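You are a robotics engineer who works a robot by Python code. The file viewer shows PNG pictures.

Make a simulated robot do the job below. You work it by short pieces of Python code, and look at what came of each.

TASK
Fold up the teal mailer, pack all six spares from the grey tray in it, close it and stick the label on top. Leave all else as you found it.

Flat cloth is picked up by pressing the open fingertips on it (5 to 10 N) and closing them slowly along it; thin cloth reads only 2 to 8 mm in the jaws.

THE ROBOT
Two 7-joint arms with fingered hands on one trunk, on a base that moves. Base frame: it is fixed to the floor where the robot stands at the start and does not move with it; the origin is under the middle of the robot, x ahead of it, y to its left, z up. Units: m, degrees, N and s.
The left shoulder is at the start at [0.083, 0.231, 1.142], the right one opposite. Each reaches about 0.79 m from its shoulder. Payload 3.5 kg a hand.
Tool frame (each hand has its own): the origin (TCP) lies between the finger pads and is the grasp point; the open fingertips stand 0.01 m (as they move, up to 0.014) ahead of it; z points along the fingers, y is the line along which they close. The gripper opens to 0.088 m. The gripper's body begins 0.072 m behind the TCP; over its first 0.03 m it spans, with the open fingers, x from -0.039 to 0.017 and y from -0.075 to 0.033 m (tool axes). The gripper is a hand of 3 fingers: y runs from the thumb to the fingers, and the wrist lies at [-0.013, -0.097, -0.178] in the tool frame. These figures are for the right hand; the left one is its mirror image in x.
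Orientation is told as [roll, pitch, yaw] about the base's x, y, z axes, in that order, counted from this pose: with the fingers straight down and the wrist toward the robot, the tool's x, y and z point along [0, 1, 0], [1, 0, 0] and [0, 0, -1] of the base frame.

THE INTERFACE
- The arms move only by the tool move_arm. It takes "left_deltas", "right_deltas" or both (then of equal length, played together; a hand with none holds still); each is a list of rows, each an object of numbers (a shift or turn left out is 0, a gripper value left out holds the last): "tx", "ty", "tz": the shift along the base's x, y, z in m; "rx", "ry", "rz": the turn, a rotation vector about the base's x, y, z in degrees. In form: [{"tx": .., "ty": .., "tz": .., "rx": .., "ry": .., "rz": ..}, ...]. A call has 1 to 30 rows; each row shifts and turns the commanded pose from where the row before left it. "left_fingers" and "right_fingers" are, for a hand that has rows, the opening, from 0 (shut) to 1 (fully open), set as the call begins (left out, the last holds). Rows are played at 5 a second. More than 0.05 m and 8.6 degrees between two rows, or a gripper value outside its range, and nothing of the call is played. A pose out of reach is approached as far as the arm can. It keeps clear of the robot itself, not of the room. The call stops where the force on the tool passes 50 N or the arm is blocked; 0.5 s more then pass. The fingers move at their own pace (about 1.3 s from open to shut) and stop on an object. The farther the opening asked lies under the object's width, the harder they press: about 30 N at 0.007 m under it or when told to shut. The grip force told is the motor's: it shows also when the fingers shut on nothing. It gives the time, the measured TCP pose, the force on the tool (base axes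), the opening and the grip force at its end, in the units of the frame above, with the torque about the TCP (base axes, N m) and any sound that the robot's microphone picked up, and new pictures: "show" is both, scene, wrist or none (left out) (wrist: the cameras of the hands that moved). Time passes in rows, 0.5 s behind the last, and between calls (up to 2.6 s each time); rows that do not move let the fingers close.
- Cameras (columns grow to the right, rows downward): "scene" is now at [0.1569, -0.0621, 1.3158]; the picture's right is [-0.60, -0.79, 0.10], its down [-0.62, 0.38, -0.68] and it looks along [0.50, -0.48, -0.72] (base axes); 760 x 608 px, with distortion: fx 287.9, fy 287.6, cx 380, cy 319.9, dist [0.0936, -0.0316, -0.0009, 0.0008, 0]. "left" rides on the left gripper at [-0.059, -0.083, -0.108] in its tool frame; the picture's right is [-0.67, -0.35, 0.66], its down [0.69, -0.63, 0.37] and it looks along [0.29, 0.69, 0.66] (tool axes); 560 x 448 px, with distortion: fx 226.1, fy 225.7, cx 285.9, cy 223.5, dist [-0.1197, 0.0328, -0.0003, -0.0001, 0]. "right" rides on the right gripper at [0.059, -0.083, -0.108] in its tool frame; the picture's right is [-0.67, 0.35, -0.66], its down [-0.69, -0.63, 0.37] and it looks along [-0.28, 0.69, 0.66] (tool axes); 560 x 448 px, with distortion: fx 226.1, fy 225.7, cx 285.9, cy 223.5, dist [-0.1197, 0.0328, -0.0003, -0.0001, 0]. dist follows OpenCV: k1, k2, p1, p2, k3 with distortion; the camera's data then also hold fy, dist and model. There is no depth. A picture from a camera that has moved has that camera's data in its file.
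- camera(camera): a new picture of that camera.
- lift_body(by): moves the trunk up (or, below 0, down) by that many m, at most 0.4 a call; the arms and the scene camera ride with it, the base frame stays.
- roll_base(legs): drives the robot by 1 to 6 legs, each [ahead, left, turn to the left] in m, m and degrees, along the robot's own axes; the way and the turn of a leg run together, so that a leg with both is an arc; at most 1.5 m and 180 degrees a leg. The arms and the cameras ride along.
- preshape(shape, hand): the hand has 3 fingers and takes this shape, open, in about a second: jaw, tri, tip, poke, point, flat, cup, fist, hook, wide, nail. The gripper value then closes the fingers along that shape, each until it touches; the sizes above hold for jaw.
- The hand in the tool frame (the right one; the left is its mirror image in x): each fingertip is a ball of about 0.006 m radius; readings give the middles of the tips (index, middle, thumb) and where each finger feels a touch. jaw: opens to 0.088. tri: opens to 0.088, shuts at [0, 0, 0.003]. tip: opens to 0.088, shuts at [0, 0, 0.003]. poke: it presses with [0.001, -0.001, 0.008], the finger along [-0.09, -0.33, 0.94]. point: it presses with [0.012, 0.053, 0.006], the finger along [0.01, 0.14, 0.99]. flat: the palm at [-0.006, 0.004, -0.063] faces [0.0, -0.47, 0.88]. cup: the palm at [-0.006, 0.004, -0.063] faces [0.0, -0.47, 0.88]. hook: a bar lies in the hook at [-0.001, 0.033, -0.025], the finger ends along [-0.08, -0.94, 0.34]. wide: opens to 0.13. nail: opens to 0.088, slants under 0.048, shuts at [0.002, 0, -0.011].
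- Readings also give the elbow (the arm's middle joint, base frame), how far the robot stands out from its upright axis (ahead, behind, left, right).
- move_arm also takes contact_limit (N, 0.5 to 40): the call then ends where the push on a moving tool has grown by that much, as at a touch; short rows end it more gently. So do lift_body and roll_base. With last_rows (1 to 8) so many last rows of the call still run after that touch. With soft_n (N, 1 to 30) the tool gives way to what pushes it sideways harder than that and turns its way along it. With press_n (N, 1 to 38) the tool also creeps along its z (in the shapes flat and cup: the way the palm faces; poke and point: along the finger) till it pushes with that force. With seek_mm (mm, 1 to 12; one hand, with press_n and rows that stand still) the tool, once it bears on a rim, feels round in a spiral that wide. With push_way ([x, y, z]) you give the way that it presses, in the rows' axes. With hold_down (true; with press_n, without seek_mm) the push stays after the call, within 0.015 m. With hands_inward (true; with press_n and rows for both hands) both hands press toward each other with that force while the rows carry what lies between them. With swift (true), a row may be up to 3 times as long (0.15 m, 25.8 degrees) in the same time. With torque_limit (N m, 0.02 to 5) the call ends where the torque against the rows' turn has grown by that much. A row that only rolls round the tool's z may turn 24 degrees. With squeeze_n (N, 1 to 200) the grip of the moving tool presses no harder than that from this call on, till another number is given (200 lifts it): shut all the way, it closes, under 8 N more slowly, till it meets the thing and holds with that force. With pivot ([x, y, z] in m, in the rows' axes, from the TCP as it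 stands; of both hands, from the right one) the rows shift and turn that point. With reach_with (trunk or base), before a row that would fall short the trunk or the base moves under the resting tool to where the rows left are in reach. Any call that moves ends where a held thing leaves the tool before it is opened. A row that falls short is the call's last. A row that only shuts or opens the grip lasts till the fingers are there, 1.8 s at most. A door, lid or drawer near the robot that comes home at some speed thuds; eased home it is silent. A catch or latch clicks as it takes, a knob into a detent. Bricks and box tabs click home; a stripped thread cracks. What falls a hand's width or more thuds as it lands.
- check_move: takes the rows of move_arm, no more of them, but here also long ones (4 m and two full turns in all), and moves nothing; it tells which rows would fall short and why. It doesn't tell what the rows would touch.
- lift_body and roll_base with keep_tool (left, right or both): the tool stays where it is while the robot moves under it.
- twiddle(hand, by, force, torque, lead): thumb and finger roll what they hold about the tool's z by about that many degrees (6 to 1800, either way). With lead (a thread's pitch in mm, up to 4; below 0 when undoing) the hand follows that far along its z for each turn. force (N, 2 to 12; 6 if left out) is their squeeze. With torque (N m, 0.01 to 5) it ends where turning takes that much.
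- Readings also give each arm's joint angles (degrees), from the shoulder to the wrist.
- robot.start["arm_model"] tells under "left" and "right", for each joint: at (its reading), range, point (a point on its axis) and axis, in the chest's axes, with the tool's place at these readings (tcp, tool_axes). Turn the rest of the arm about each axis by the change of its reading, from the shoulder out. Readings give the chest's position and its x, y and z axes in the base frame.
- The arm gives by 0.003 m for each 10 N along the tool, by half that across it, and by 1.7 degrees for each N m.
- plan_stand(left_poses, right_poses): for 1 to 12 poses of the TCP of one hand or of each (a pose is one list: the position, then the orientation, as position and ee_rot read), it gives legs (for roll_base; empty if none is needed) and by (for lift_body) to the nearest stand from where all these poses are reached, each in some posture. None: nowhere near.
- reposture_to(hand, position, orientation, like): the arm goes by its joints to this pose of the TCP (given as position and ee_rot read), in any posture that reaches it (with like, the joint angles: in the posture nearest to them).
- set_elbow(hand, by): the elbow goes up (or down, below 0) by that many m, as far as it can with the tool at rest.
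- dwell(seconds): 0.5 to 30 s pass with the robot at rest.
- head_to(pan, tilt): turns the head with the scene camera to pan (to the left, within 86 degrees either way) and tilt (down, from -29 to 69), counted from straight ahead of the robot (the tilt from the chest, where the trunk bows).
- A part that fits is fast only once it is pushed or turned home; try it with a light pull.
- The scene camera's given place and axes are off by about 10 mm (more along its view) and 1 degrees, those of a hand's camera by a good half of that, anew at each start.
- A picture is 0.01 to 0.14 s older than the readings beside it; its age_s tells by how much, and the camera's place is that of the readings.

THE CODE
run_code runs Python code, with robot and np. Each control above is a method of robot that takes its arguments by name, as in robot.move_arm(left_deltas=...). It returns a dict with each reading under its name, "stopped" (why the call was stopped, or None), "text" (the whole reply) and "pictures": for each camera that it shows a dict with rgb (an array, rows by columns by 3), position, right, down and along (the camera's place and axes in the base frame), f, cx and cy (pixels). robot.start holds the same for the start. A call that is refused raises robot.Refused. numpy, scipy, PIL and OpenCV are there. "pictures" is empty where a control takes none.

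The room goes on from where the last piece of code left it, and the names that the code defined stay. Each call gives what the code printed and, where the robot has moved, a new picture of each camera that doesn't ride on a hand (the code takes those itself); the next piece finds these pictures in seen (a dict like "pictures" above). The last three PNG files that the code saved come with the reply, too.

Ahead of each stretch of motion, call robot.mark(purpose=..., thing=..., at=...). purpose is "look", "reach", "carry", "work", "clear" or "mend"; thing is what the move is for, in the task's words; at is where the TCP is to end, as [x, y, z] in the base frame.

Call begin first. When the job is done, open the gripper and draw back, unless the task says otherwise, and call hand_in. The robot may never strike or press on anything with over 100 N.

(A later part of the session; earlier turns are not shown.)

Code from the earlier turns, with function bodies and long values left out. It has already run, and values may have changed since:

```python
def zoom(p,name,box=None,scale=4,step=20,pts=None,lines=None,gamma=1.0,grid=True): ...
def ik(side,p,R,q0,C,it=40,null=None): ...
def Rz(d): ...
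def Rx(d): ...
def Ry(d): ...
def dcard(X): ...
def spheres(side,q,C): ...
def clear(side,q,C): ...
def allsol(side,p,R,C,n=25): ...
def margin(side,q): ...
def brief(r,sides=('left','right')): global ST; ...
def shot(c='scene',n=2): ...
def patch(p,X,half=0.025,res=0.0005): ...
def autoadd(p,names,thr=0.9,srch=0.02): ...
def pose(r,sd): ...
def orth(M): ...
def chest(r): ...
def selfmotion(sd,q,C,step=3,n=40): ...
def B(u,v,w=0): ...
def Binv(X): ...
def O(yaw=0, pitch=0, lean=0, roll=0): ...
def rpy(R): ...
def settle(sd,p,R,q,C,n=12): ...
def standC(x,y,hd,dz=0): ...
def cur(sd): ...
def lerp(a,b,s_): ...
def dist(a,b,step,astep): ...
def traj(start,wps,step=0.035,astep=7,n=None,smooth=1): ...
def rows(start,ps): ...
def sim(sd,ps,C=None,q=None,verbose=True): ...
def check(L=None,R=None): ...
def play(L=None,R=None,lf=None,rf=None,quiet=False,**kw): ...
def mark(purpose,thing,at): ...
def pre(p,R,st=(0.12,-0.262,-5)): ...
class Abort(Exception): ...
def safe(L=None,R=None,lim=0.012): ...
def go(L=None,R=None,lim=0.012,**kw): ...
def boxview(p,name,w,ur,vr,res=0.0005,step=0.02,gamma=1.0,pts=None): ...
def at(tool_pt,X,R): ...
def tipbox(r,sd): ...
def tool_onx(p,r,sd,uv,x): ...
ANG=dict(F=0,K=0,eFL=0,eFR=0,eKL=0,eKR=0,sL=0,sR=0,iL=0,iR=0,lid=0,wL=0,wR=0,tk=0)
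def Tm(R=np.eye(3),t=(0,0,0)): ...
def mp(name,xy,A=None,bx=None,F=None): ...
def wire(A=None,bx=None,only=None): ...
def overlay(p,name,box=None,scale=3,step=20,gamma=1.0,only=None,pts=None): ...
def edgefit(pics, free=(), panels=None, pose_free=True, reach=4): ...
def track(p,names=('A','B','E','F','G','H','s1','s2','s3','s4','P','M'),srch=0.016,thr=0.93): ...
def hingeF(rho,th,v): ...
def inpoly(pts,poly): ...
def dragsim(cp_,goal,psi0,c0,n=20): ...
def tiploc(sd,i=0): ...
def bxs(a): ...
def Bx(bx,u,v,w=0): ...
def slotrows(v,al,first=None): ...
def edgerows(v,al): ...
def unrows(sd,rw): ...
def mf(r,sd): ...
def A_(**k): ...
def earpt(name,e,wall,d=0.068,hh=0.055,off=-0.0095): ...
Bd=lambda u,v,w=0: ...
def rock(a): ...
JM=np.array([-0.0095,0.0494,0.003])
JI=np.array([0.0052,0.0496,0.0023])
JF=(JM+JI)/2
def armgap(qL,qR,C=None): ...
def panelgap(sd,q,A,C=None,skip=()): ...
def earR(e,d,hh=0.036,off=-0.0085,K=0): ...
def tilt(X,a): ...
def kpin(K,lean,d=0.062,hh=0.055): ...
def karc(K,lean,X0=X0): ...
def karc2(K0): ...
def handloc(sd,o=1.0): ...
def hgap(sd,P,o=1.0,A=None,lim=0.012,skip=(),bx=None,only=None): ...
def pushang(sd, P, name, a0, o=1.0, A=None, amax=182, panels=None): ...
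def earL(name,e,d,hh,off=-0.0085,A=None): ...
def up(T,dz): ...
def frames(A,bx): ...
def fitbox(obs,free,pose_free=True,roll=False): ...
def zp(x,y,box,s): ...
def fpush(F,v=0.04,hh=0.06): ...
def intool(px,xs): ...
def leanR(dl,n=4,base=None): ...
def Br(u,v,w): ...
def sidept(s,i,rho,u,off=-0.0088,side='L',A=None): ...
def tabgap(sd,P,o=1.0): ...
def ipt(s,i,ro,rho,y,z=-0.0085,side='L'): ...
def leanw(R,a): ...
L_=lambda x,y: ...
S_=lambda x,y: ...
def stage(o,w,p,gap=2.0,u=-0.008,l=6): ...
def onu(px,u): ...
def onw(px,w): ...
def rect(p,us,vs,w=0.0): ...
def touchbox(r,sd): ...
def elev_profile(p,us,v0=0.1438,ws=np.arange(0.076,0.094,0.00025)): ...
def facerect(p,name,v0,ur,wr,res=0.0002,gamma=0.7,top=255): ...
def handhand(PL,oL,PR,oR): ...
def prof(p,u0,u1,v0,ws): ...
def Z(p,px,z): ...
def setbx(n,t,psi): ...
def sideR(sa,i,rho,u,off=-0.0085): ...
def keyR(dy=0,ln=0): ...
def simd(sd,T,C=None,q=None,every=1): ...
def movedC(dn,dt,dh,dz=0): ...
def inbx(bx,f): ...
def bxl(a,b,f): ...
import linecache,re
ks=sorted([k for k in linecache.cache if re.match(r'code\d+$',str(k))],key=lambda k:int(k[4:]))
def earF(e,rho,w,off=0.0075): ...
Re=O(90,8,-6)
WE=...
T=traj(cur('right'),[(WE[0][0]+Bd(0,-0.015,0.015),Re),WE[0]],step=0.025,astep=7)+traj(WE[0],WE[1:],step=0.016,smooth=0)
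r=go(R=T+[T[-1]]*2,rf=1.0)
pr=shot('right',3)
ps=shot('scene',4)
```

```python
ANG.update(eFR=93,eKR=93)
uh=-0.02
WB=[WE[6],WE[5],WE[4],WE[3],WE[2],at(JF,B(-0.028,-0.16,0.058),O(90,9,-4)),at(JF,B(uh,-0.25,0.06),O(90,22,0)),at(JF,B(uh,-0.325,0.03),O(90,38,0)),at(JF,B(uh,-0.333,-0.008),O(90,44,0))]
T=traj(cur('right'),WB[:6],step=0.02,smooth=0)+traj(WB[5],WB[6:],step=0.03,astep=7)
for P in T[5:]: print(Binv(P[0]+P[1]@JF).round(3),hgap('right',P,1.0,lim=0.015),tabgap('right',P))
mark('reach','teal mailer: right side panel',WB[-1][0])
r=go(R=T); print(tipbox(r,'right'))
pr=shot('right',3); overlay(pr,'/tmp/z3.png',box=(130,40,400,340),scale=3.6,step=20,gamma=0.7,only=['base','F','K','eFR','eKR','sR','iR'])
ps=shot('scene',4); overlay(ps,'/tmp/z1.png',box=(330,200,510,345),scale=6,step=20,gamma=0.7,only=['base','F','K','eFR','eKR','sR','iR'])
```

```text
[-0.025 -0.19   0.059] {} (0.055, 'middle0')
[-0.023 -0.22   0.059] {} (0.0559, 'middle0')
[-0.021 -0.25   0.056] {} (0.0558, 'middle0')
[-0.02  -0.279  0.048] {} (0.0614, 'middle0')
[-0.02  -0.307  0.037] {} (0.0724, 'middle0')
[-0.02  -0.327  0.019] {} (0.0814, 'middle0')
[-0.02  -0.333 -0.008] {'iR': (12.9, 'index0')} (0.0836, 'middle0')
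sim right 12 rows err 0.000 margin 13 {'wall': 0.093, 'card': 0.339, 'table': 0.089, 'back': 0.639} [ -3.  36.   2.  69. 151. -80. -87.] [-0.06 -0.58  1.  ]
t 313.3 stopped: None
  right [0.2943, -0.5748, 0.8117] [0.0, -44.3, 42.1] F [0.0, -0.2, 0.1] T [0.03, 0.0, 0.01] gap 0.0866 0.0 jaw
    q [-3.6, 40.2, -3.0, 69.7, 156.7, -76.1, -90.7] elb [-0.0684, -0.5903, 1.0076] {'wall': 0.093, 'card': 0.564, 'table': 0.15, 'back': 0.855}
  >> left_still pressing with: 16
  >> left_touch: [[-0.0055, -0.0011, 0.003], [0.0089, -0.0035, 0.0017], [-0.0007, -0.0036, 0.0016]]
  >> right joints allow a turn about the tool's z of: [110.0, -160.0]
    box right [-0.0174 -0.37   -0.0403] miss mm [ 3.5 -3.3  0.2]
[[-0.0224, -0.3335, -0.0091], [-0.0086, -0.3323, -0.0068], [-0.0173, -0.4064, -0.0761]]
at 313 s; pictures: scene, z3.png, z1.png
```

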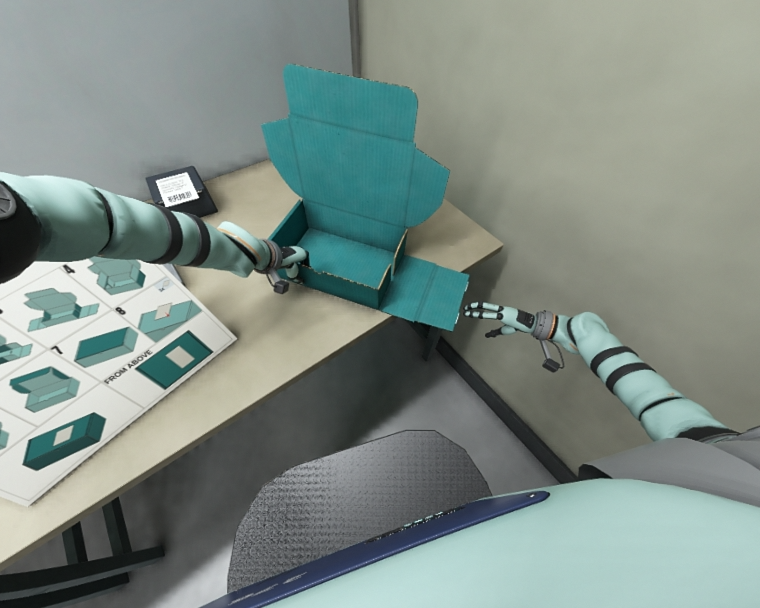

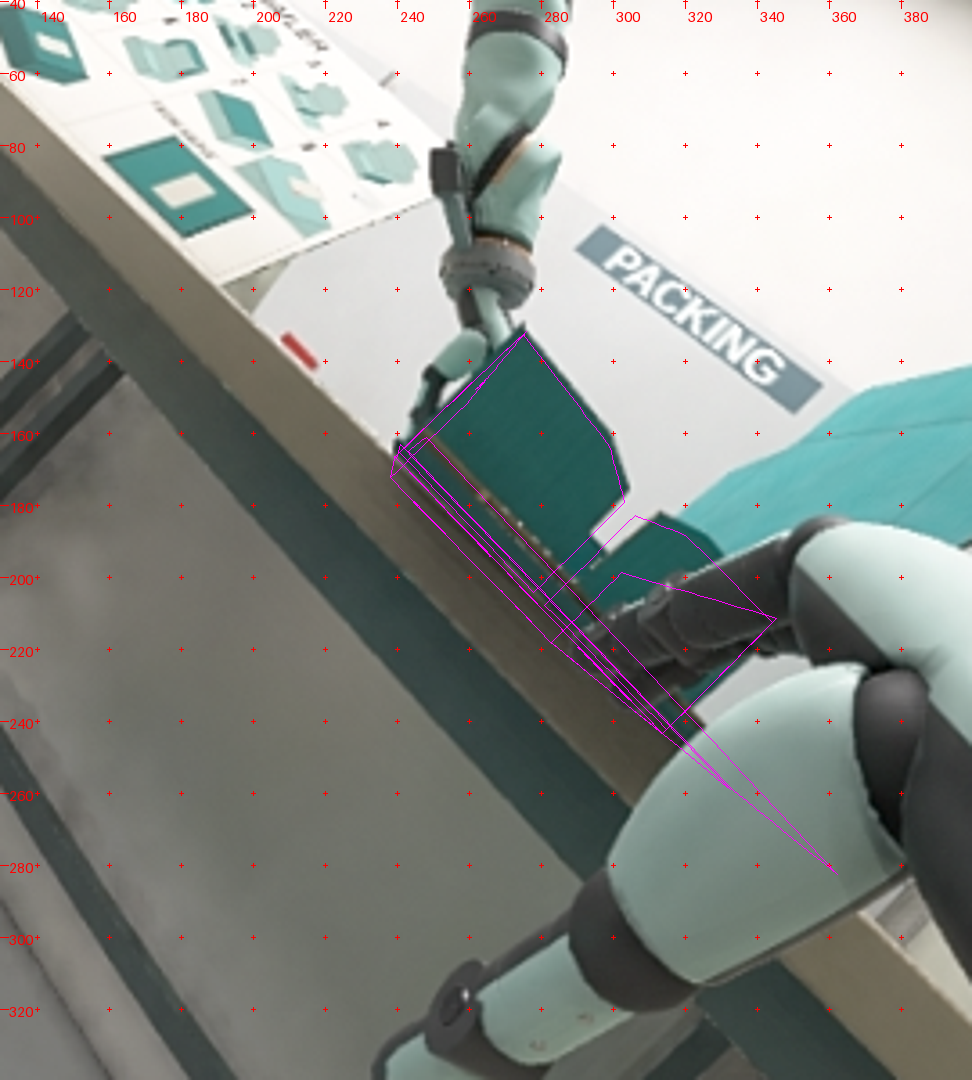

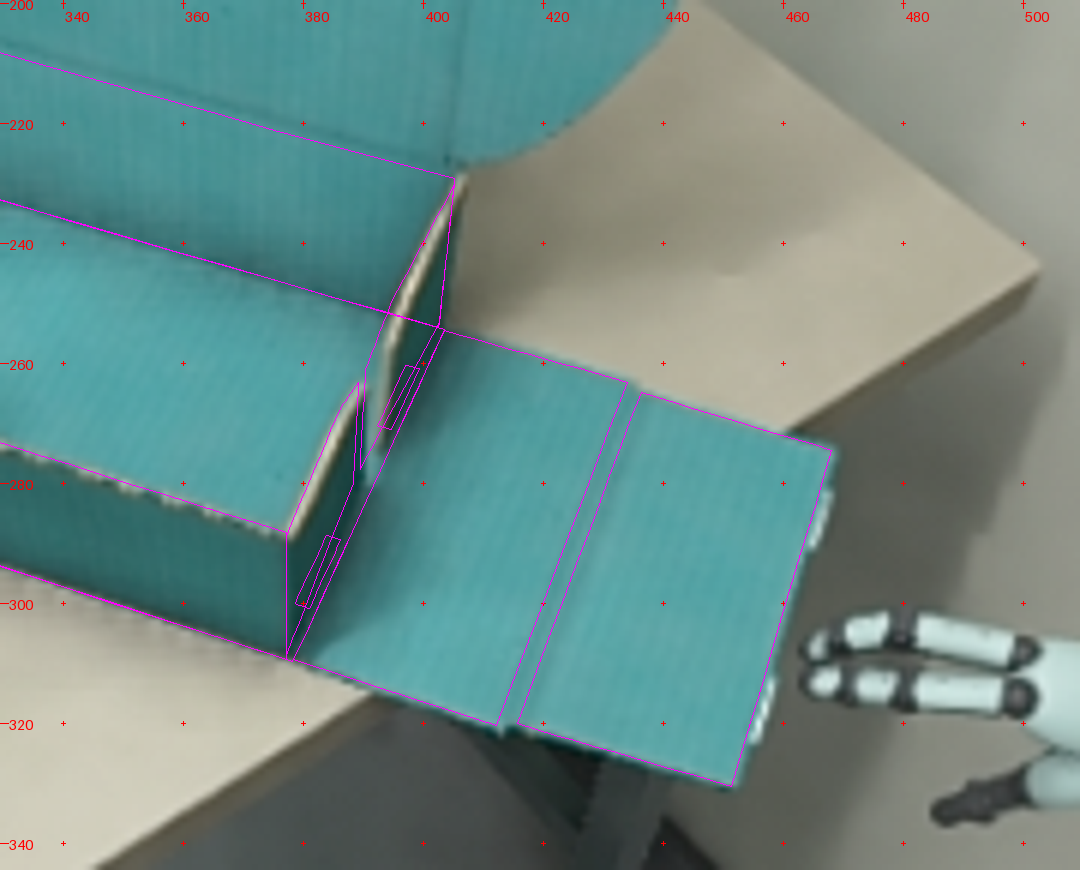

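```python
ANG.update(eFR=92.5,eKR=92)
W=[at(JF,B(uh,-0.318,-0.020),O(90,45,0)),at(JF,B(uh,-0.287,-0.020),O(90,45,0))]
SS=((15,2,0.052,-0.018,43,-0.02),(30,5,0.052,-0.013,40,-0.019),(45,8,0.052,-0.011,35,-0.017),(60,10,0.052,-0.009,29,-0.014),(75,12,0.053,-0.0088,22,-0.011),(89,14,0.054,-0.0088,17,-0.008))
W+=[at(JF,sideR(s_,i,rho,u,off),O(90,p,0)) for s_,i,rho,off,p,u in SS]
for P,x in zip(W[2:],SS): print(x[0],Binv(P[0]+P[1]@JF).round(3),hgap('right',P,1.0,A=A_(sR=x[0],iR=x[1]),lim=0.012),tabgap('right',P))
T=traj(cur('right'),W,step=0.02,astep=7,smooth=0)
mark('work','teal mailer: right side wall (fold it up)',W[-1][0])
r=go(R=T+[T[-1]]*2); print(tipbox(r,'right'),mf(r,'right'),mf(r,'left'),touchbox(r,'right'))
ANG.update(sR=89,iR=14)
pl=shot('left',3); overlay(pl,'/tmp/z2.png',scale=2,step=40,gamma=0.7,only=['base','F','K','eFR','eKR','sR','iR'])
ps=shot('scene',4); overlay(ps,'/tmp/z1.png',box=(290,170,490,345),scale=5.5,step=20,gamma=0.7,only=['base','F','K','eFR','eKR','sR','iR'])
pr=shot('right',3); overlay(pr,'/tmp/z3.png',scale=2,step=40,gamma=0.7,only=['base','F','K','sR','iR'])
```

```text
15 [-0.02  -0.284  0.021] {'iR': (-2.8, 'middle30')} (0.0478, 'middle0')
30 [-0.019 -0.27   0.064] {'iR': (0.2, 'index25')} (0.0699, 'middle0')
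45 [-0.017 -0.246  0.099] {'iR': (2.4, 'index0')} (0.0927, 'thumb0')
60 [-0.014 -0.213  0.124] {'iR': (0.4, 'index0')} (0.095, 'thumb0')
75 [-0.011 -0.177  0.139] {'iR': (0.3, 'index0')} (0.1048, 'thumb0')
89 [-0.008 -0.14   0.144] {'iR': (0.3, 'index0')} (0.1122, 'thumb0')
sim right 18 rows err 0.000 margin 11 {'wall': 0.1, 'card': 0.431, 'table': 0.111, 'back': 0.669} [ 29.  58. -27. 104.  98. -54. -11.] [ 0.06 -0.66  1.1 ]
t 317.3 stopped: None
  right [0.4311, -0.4552, 0.983] [0.1, -16.9, 41.9] F [-0.7, -0.4, -0.2] T [-0.01, 0.01, -0.01] gap 0.0863 0.1 jaw
    q [29.3, 59.1, -28.3, 106.0, 96.8, -52.9, -8.5] elb [0.0627, -0.6659, 1.1045] {'wall': 0.138, 'card': 0.428, 'table': 0.166, 'back': 0.672}
  >> left_mean force: [-0.22, 2.8, 15.37]
  >> left_still pressing with: 16
  >> left_touch: [[-0.0049, -0.0011, 0.0031], [0.0091, -0.0032, 0.0021], [-0.0006, -0.0044, 0.0025]]
  >> right_mean force: [-0.41, -0.97, -0.18]
  >> right_touch: [-, [-0.0069, 0.0548, 0.0047], -]
  >> right joints allow a turn about the tool's z of: [140.0, -230.0]
    box right [-0.0143 -0.1884  0.131 ] miss mm [-3.3  2.7 -1.1]
[[-0.0192, -0.1416, 0.1419], [-0.0053, -0.1395, 0.1433], [-0.0144, -0.2371, 0.116]] [ 0.44 -0.95 -0.18] [-2.22  1.72 15.37] [None, [-7.2, -134.6, 142.4], None]
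at 317 s; pictures: scene, z2.png, z1.png, z3.png
```

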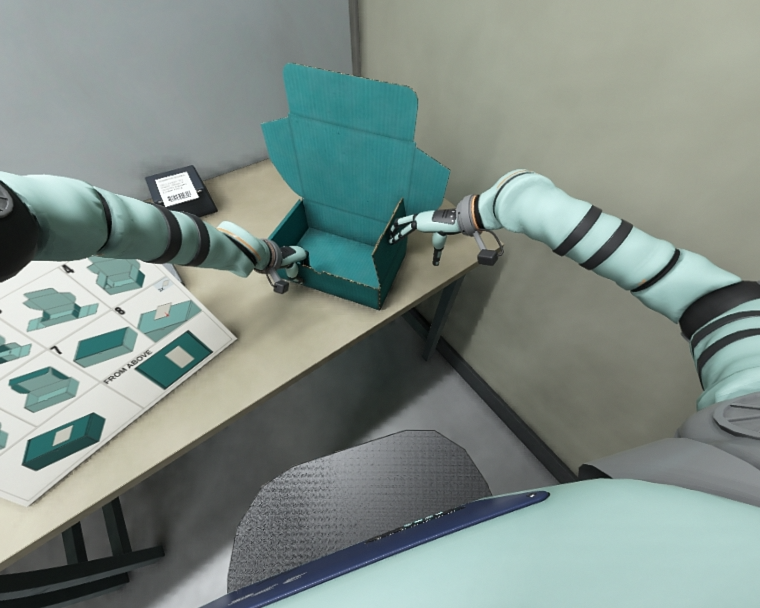

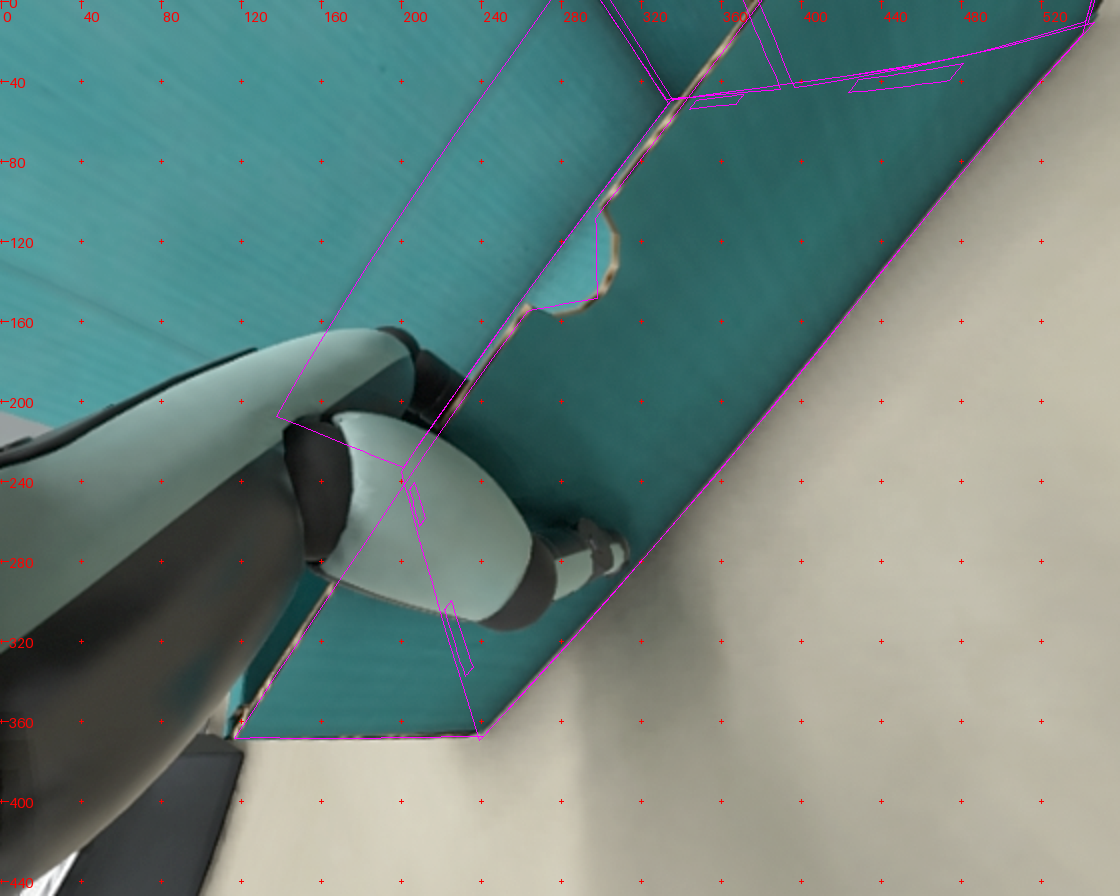

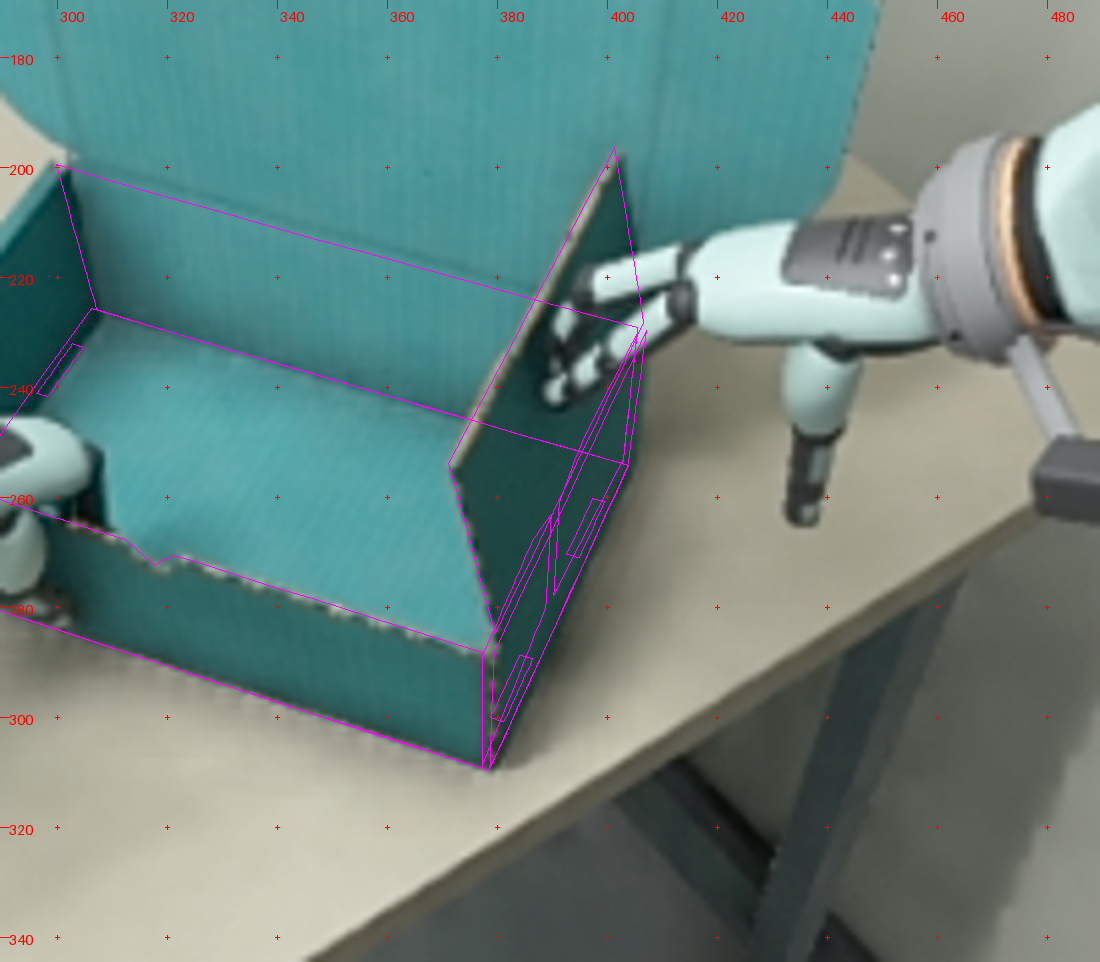

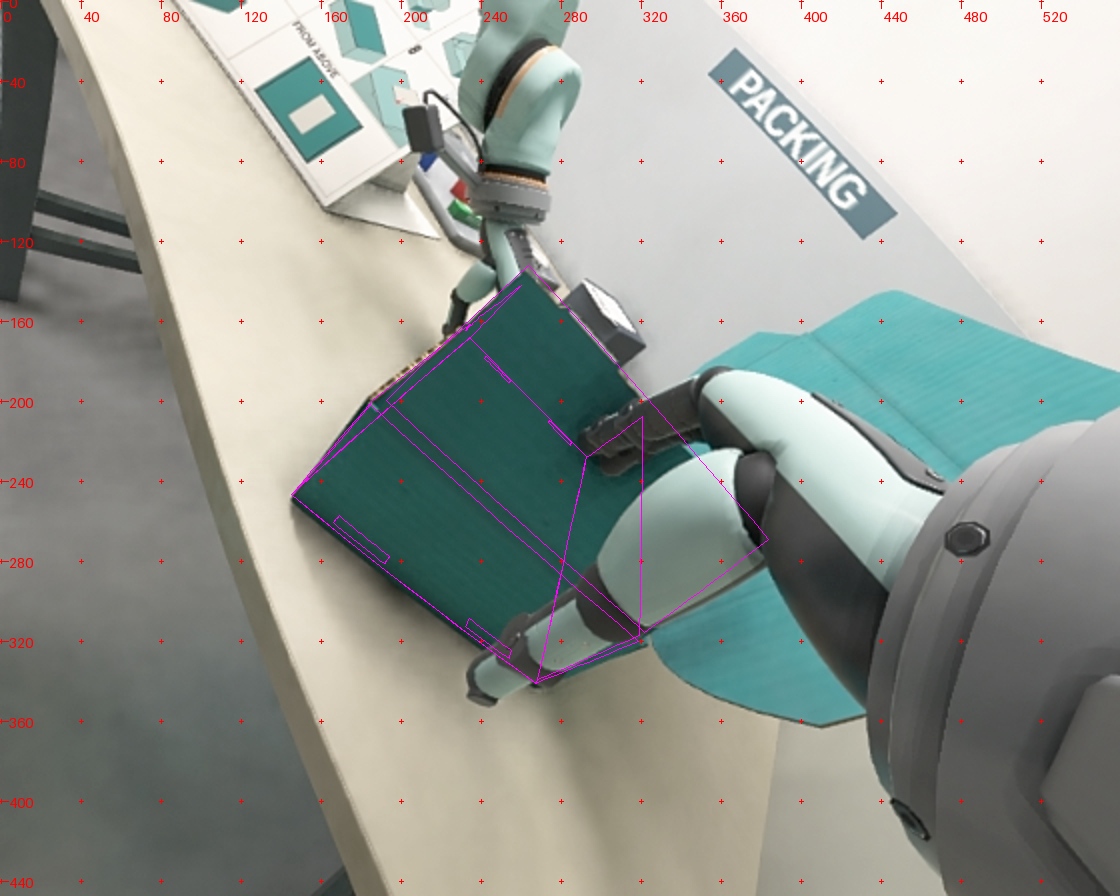

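```python
uR=0.016
W=[at(JF,sideR(90,i,0.055,u,-0.0088),O(90,p,l)) for i,u,p,l in ((32,-0.004,17,1),(52,0.002,17,3),(72,0.009,16,4),(93,uR,14,5))]
for P,i in zip(W,(32,52,72,93)): print(i,Binv(P[0]+P[1]@JF).round(3),Binv(P[0]).round(3),hgap('right',P,1.0,A=A_(sR=90,iR=i),lim=0.02))
T=traj(cur('right'),W,step=0.015,astep=7,smooth=0)
mark('work','teal mailer: right inner wall (roll it over)',W[-1][0])
r=go(R=T+[T[-1]]*2); print(tipbox(r,'right'),mf(r,'right'),mf(r,'left'),touchbox(r,'right'))
ANG.update(sR=90,iR=93)
ps=shot('scene',4); overlay(ps,'/tmp/z1.png',box=(290,170,490,345),scale=5.5,step=20,gamma=0.7,only=['base','F','K','sR','iR'])
pr=shot('right',3); overlay(pr,'/tmp/z3.png',scale=2,step=40,gamma=0.7,only=['base','F','K','sR','iR'])
```

```text
32 [-0.004 -0.119  0.141] [-0.006 -0.167  0.129] {'iR': (0.3, 'index0')}
52 [ 0.002 -0.102  0.13 ] [ 0.    -0.15   0.118] {'iR': (0.2, 'index0')}
72 [ 0.009 -0.089  0.114] [ 0.008 -0.137  0.102] {'iR': (0.1, 'index0')}
93 [ 0.016 -0.082  0.093] [ 0.015 -0.131  0.084] {'iR': (-0.0, 'index0')}
sim right 8 rows err 0.000 margin 41 {'wall': 0.141, 'card': 0.382, 'table': 0.117, 'back': 0.608} [ 39.  49. -38.  91.  88. -50. -14.] [ 0.12 -0.63  1.09]
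t 319.3 stopped: None
  right [0.4963, -0.4374, 0.9372] [-5.2, -13.9, 43.8] F [0.1, 0.1, 2.0] T [0.06, -0.05, -0.01] gap 0.0867 0.1 jaw
    q [37.8, 47.1, -35.3, 90.8, 87.7, -52.8, -13.5] elb [0.1234, -0.6208, 1.0875] {'wall': 0.169, 'card': 0.379, 'table': 0.121, 'back': 0.606}
  >> left_mean force: [0.34, 1.96, 15.28]
  >> left_still pressing with: 16
  >> left_touch: [[-0.0047, -0.0002, 0.0025], [0.0097, -0.0027, 0.0023], [-0.0007, -0.0041, 0.0022]]
  >> right_mean force: [-0.59, 0.44, 1.93]
  >> right_touch: [[0.0052, 0.0469, 0.0072], -, -]
  >> right joints allow a turn about the tool's z of: [140.0, -220.0]
    box right [ 0.0162 -0.1281  0.0852] miss mm [3.  0.6 1.5]
[[0.0101, -0.0809, 0.0932], [0.0239, -0.0768, 0.0953], [0.0178, -0.1775, 0.0728]] [-0.72 -0.14  1.93] [-1.23  1.57 15.28] [[10.3, -80.9, 89.0], None, None]
at 319 s; pictures: scene, z1.png, z3.png
```

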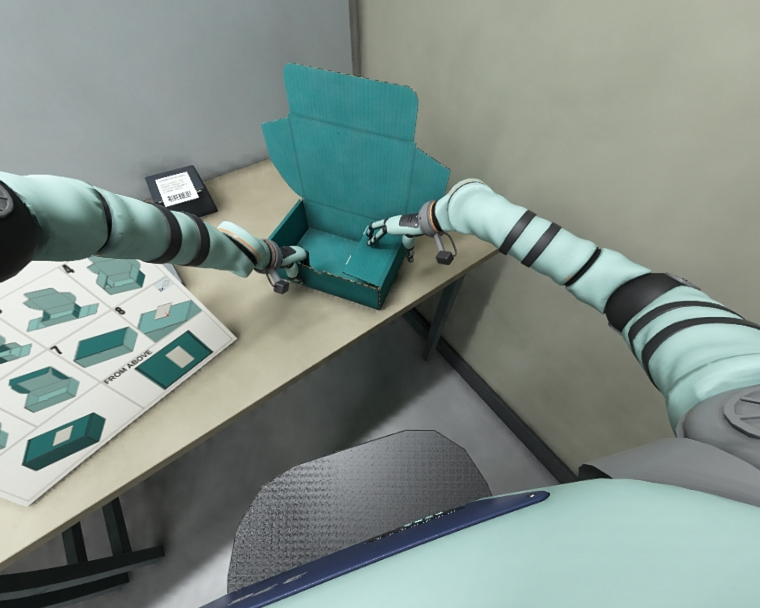

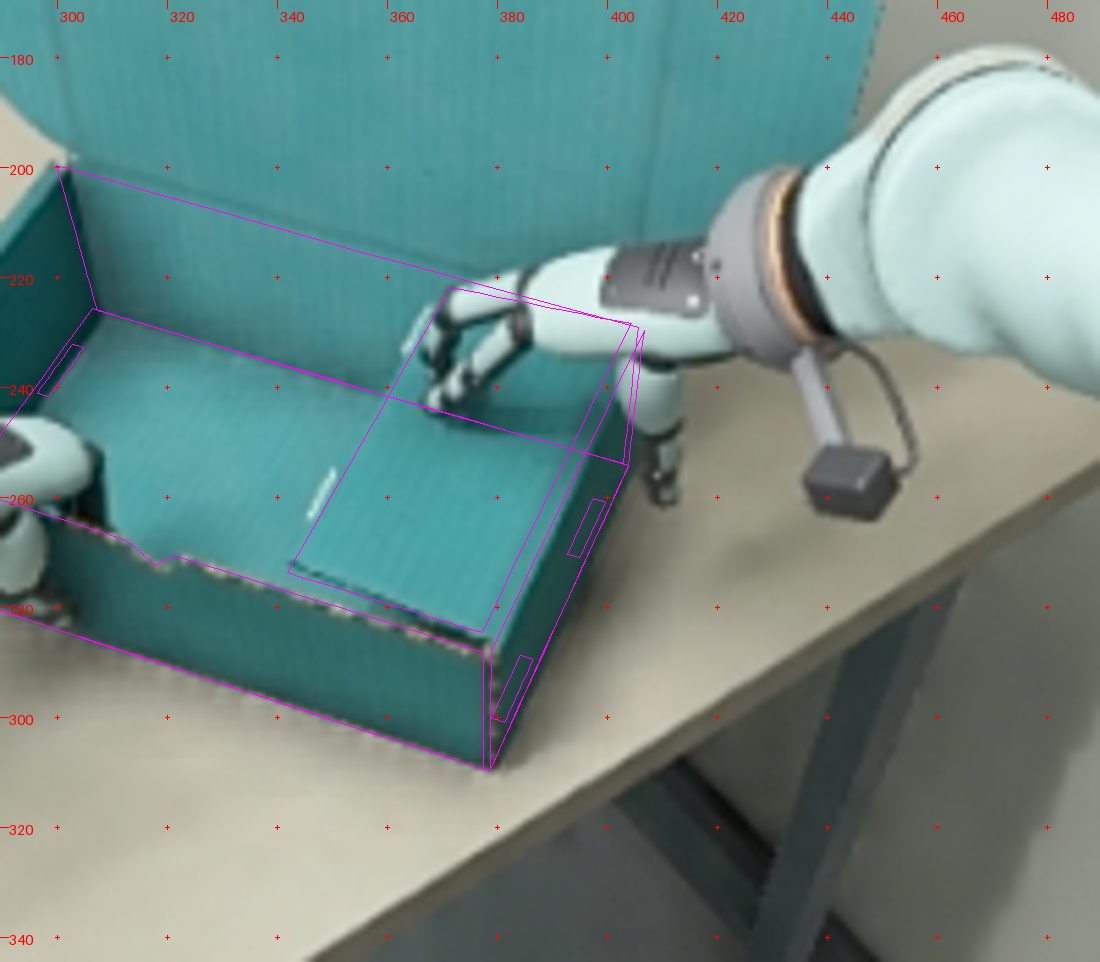

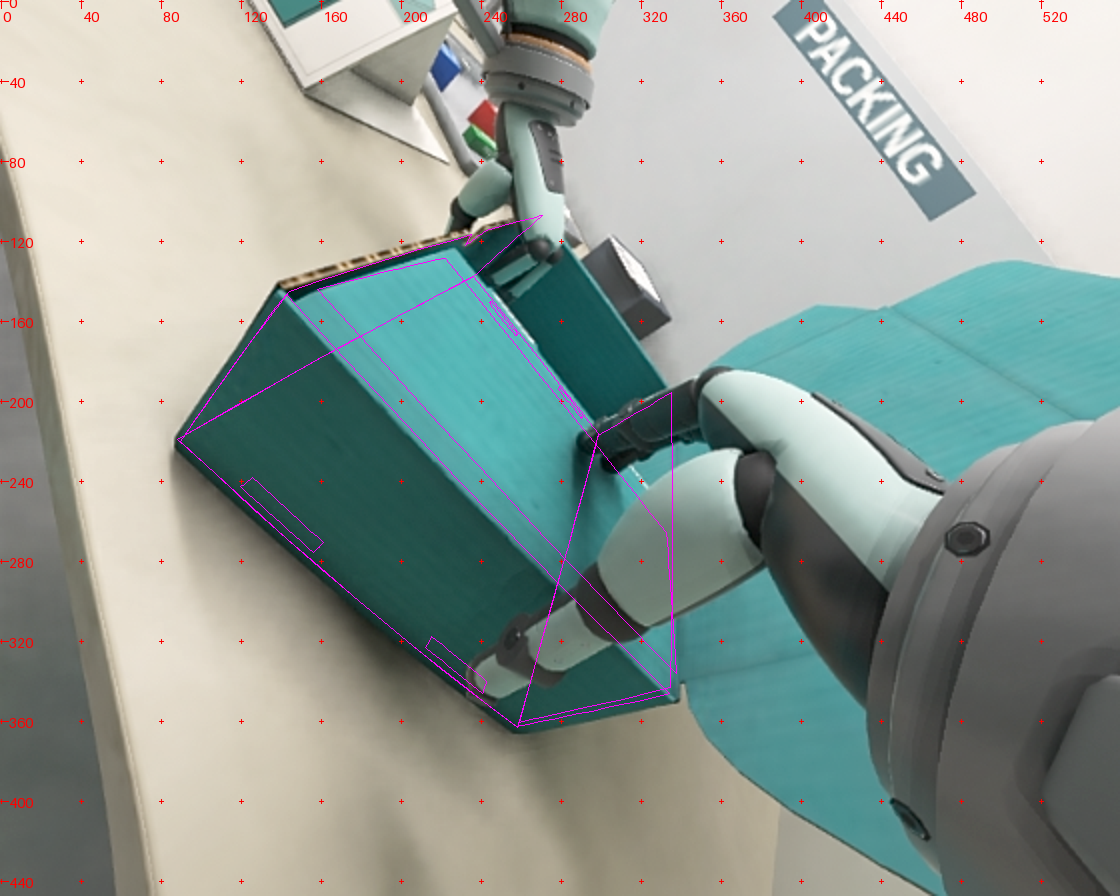

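```python
SGR=[(0.74,(B(uR,-0.1165,0.066),O(90,11,5))),(0.56,(B(uR,-0.1225,0.05),O(90,8,5))),(0.36,(B(uR,-0.131,0.039),O(90,5,5))),(0.0,(B(uR,-0.1388,0.03),O(90,2,5)))]
mark('work','teal mailer: right inner wall (roll it down)',SGR[-1][1][0])
for o,P in SGR:
    r=go(R=traj(cur('right'),[P],n=3),rf=o,squeeze_n=12,quiet=True); print(o,Binv(r['right_position']).round(4),r['right_force'],r['right_finger_gap'],r['right_grasp_force'],touchbox(r,'right'))
    if r['stopped'] or np.linalg.norm(r['right_force'])>9: break
brief(r); ANG.update(iR=178)
ps=shot('scene',4); overlay(ps,'/tmp/z1.png',box=(290,170,490,345),scale=5.5,step=20,gamma=0.7,only=['base','F','K','sR','iR'])
pr=shot('right',3); overlay(pr,'/tmp/z3.png',scale=2,step=40,gamma=0.7,only=['base','F','K','sR','iR'])
pl=shot('left',3); zoom(pl,'/tmp/z2.png',scale=2,step=40,gamma=0.7)
```

```text
sim right 3 rows err 0.000 margin 55 {'wall': 0.171, 'card': 0.365, 'table': 0.102, 'back': 0.592} [ 41.  45. -39.  86.  86. -52. -12.] [ 0.14 -0.61  1.08]
t 320.4 stopped: None
  >> left_still pressing with: 16
  >> left_touch: [[-0.0049, -0.001, 0.004], [0.0092, -0.0029, 0.0023], [-0.0011, -0.0036, 0.0026]]
  >> right_touch: [[0.0063, 0.036, 0.0083], [-0.0066, 0.0391, 0.0102], -]
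  >> right joints allow a turn about the tool's z of: [150.0, -220.0]
0.74 [ 0.0139 -0.1175  0.067 ] [-0.3, -0.2, 1.5] 0.0655 0.0 [[7.9, -80.5, 65.3], [20.9, -77.2, 65.1], None]
sim right 3 rows err 0.000 margin 58 {'wall': 0.178, 'card': 0.363, 'table': 0.088, 'back': 0.593} [ 41.  44. -41.  85.  85. -54. -11.] [ 0.14 -0.61  1.08]
t 321.5 stopped: None
  >> left_still pressing with: 16
  >> left_touch: [[-0.005, -0.0014, 0.0034], [0.0086, -0.0034, 0.0019], [-0.001, -0.0044, 0.0017]]
  >> right_touch: [[0.0047, 0.0316, 0.0059], [-0.0076, 0.0323, 0.0074], [0.0, -0.0253, 0.0047]]
  >> right joints allow a turn about the tool's z of: [170.0, -90.0]
0.56 [ 0.0155 -0.123   0.049 ] [0.9, 1.7, 1.3] 0.0544 4.6 [[11.0, -90.9, 47.1], [23.3, -90.0, 46.8], [16.3, -147.4, 40.9]]
sim right 3 rows err 0.000 margin 60 {'wall': 0.179, 'card': 0.362, 'table': 0.079, 'back': 0.595} [ 41.  44. -42.  84.  84. -56. -10.] [ 0.14 -0.61  1.08]
t 322.8 stopped: None
  >> left_still pressing with: 16
  >> left_touch: [[-0.0052, -0.0014, 0.0024], [0.0089, -0.0029, 0.0016], [-0.0006, -0.0034, 0.0024]]
  >> right_touch: [[0.0062, 0.0229, 0.0045], [-0.0093, 0.0219, 0.0054], [0.0009, -0.0171, 0.0018]]
  >> right joints allow a turn about the tool's z of: [170.0, -90.0]
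0.36 [ 0.0174 -0.1302  0.0384] [0.6, 2.1, 1.1] 0.039 5.8 [[11.4, -107.0, 35.3], [26.9, -107.9, 35.7], [16.8, -147.1, 35.1]]
sim right 3 rows err 0.000 margin 61 {'wall': 0.179, 'card': 0.363, 'table': 0.072, 'back': 0.597} [ 42.  44. -43.  83.  83. -58.  -8.] [ 0.14 -0.61  1.08]
t 324.0 stopped: None
  >> left_still pressing with: 16
  >> left_touch: [[-0.0051, -0.001, 0.0029], [0.0091, -0.0031, 0.0023], [-0.0011, -0.0033, 0.0019]]
  >> right_touch: [[0.0048, 0.0167, 0.0043], [-0.009, 0.0164, 0.0046], [0.0001, -0.01, 0.0006]]
  >> right joints allow a turn about the tool's z of: [170.0, -80.0]
0.0 [ 0.0171 -0.1383  0.0355] [4.3, 1.3, 7.8] 0.0254 12.4 [[12.6, -121.4, 31.4], [26.4, -121.7, 32.4], [17.1, -148.3, 34.5]]
t 324.0 stopped: None
  left [0.5567, -0.2411, 0.8761] [0.0, -2.3, -57.0] F [1.1, -0.5, 15.6] T [0.0, 0.01, -0.02] gap 0.0001 30.1 jaw
    q [97.2, 22.0, -133.6, 68.9, 41.0, 1.1, 86.0] elb [0.3814, 0.0003, 1.2603] {'wall': 0.515, 'card': 0.09, 'table': 0.067, 'back': 0.49}
  right [0.4893, -0.4449, 0.8875] [-5.3, -2.3, 42.3] F [4.3, 1.3, 7.8] T [0.03, -0.04, -0.02] gap 0.0254 12.4 jaw
    q [41.1, 44.4, -41.6, 84.9, 82.7, -59.1, -7.1] elb [0.1383, -0.6086, 1.0834] {'wall': 0.178, 'card': 0.364, 'table': 0.079, 'back': 0.602}
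  >> left_still pressing with: 16
  >> left_touch: [[-0.0051, -0.001, 0.0029], [0.0091, -0.0031, 0.0023], [-0.0011, -0.0033, 0.0019]]
  >> right_touch: [[0.0048, 0.0167, 0.0043], [-0.009, 0.0164, 0.0046], [0.0001, -0.01, 0.0006]]
  >> right joints allow a turn about the tool's z of: [170.0, -80.0]
at 324 s; pictures: scene, z1.png, z3.png, z2.png
```

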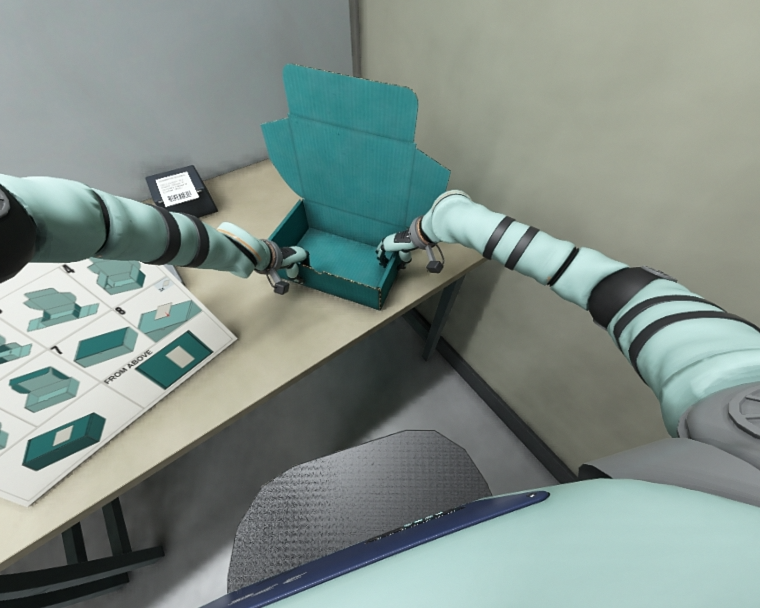

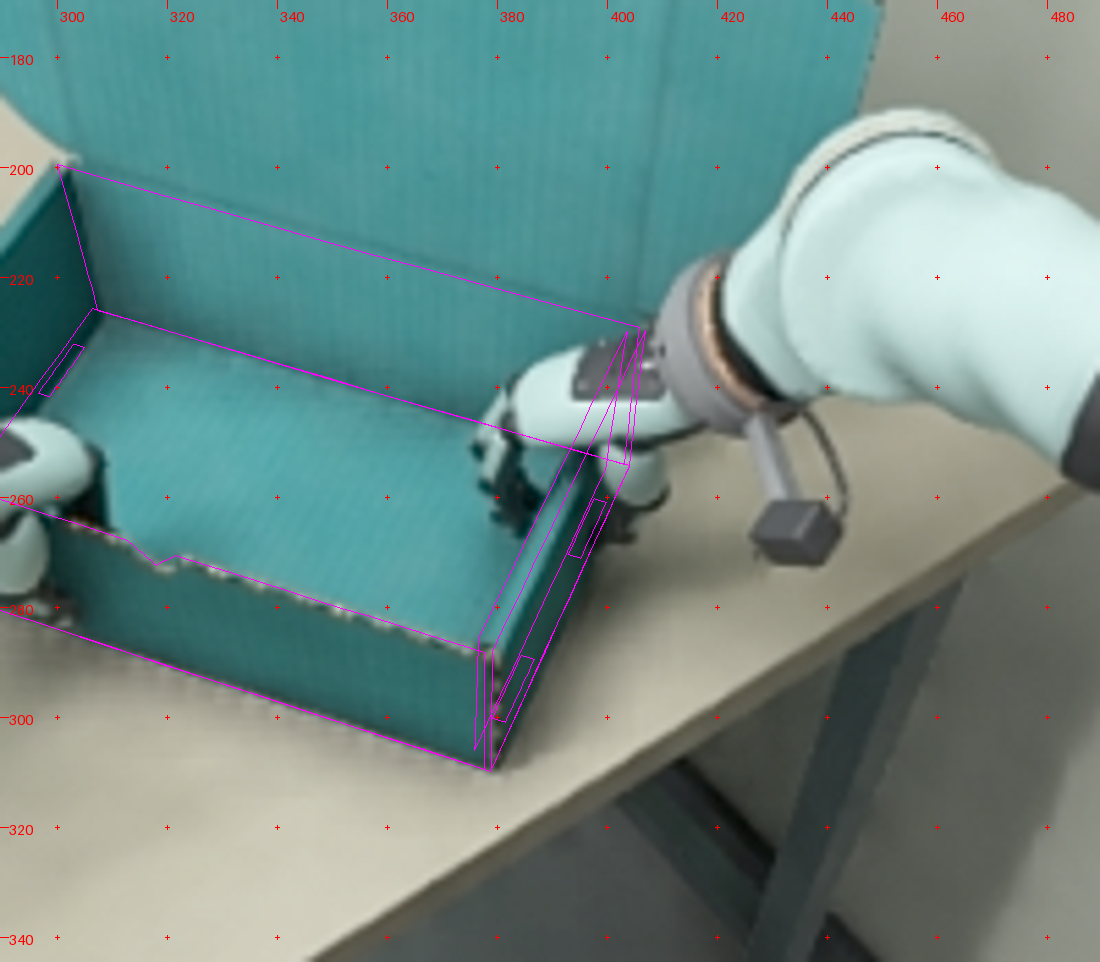

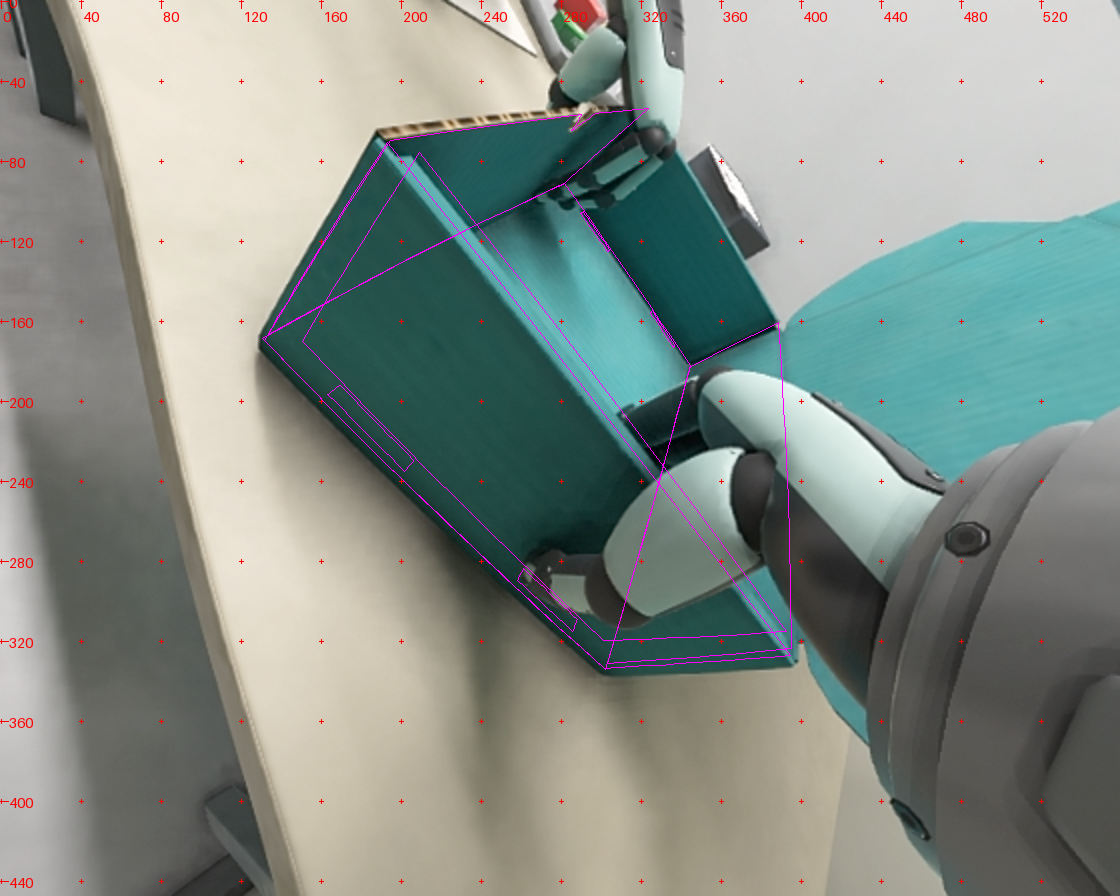

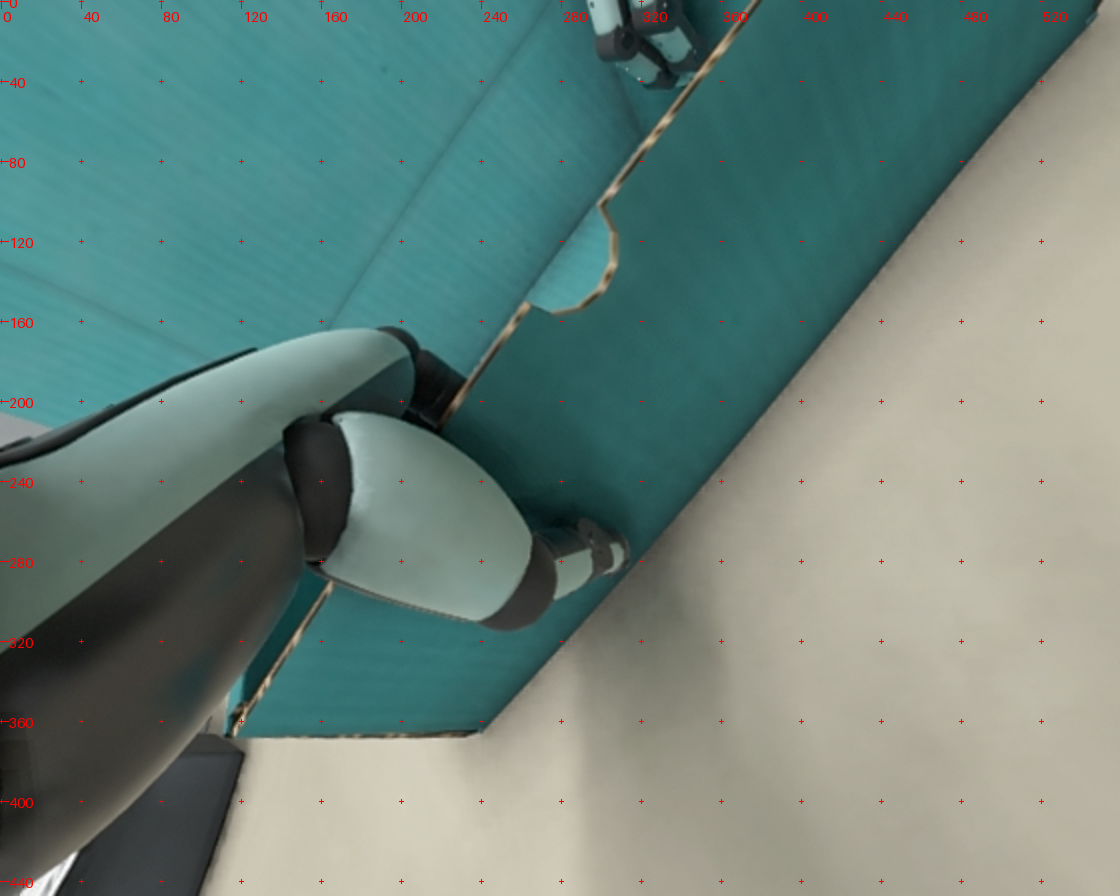

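```python
d=Bd(0,-0.002,0)
r=robot.move_arm(right_deltas=[{'tx':float(d[0]),'ty':float(d[1]),'tz':0.0045},{'tx':float(d[0]),'ty':float(d[1]),'tz':0.002},{'tx':0.0},{'tx':0.0},{'tx':0.0}],right_fingers=0.0,squeeze_n=26); brief(r,['right'])
print(Binv(r['right_position']).round(4),mf(r,'right'),mf(r,'left'),touchbox(r,'right'))
pr=shot('right',6); facerect(pr,'/tmp/z3.png',-0.1465,(-0.11,0.11),(-0.01,0.11))
```

```text
t 325.5 stopped: None
  right [0.4856, -0.4477, 0.8885] [-5.1, -2.1, 42.5] F [3.8, 1.2, 0.0] T [0.03, -0.1, 0.0] gap 0.0204 26.3 jaw
    q [40.7, 45.3, -41.5, 86.2, 82.9, -59.5, -6.4] elb [0.1356, -0.614, 1.0822] {'wall': 0.175, 'card': 0.367, 'table': 0.081, 'back': 0.606}
  >> left_mean force: [-1.89, -0.61, 15.46]
  >> left_still pressing with: 16
  >> left_touch: [[-0.0045, -0.0007, 0.0032], [0.0091, -0.0029, 0.0024], [-0.0005, -0.0035, 0.0024]]
  >> right_mean force: [3.92, 3.72, -0.01]
  >> right_touch: [[0.0064, 0.0143, 0.0024], [-0.0089, 0.0136, 0.0021], [0.0001, -0.0072, 0.0013]]
  >> right joints allow a turn about the tool's z of: [170.0, -90.0]
[ 0.0167 -0.1429  0.0365] [-0.13  5.4  -0.01] [-0.82 -1.81 15.46] [[10.4, -128.6, 34.1], [25.6, -129.2, 35.7], [16.7, -150.1, 34.9]]
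at 326 s; pictures: scene, z3.png
```

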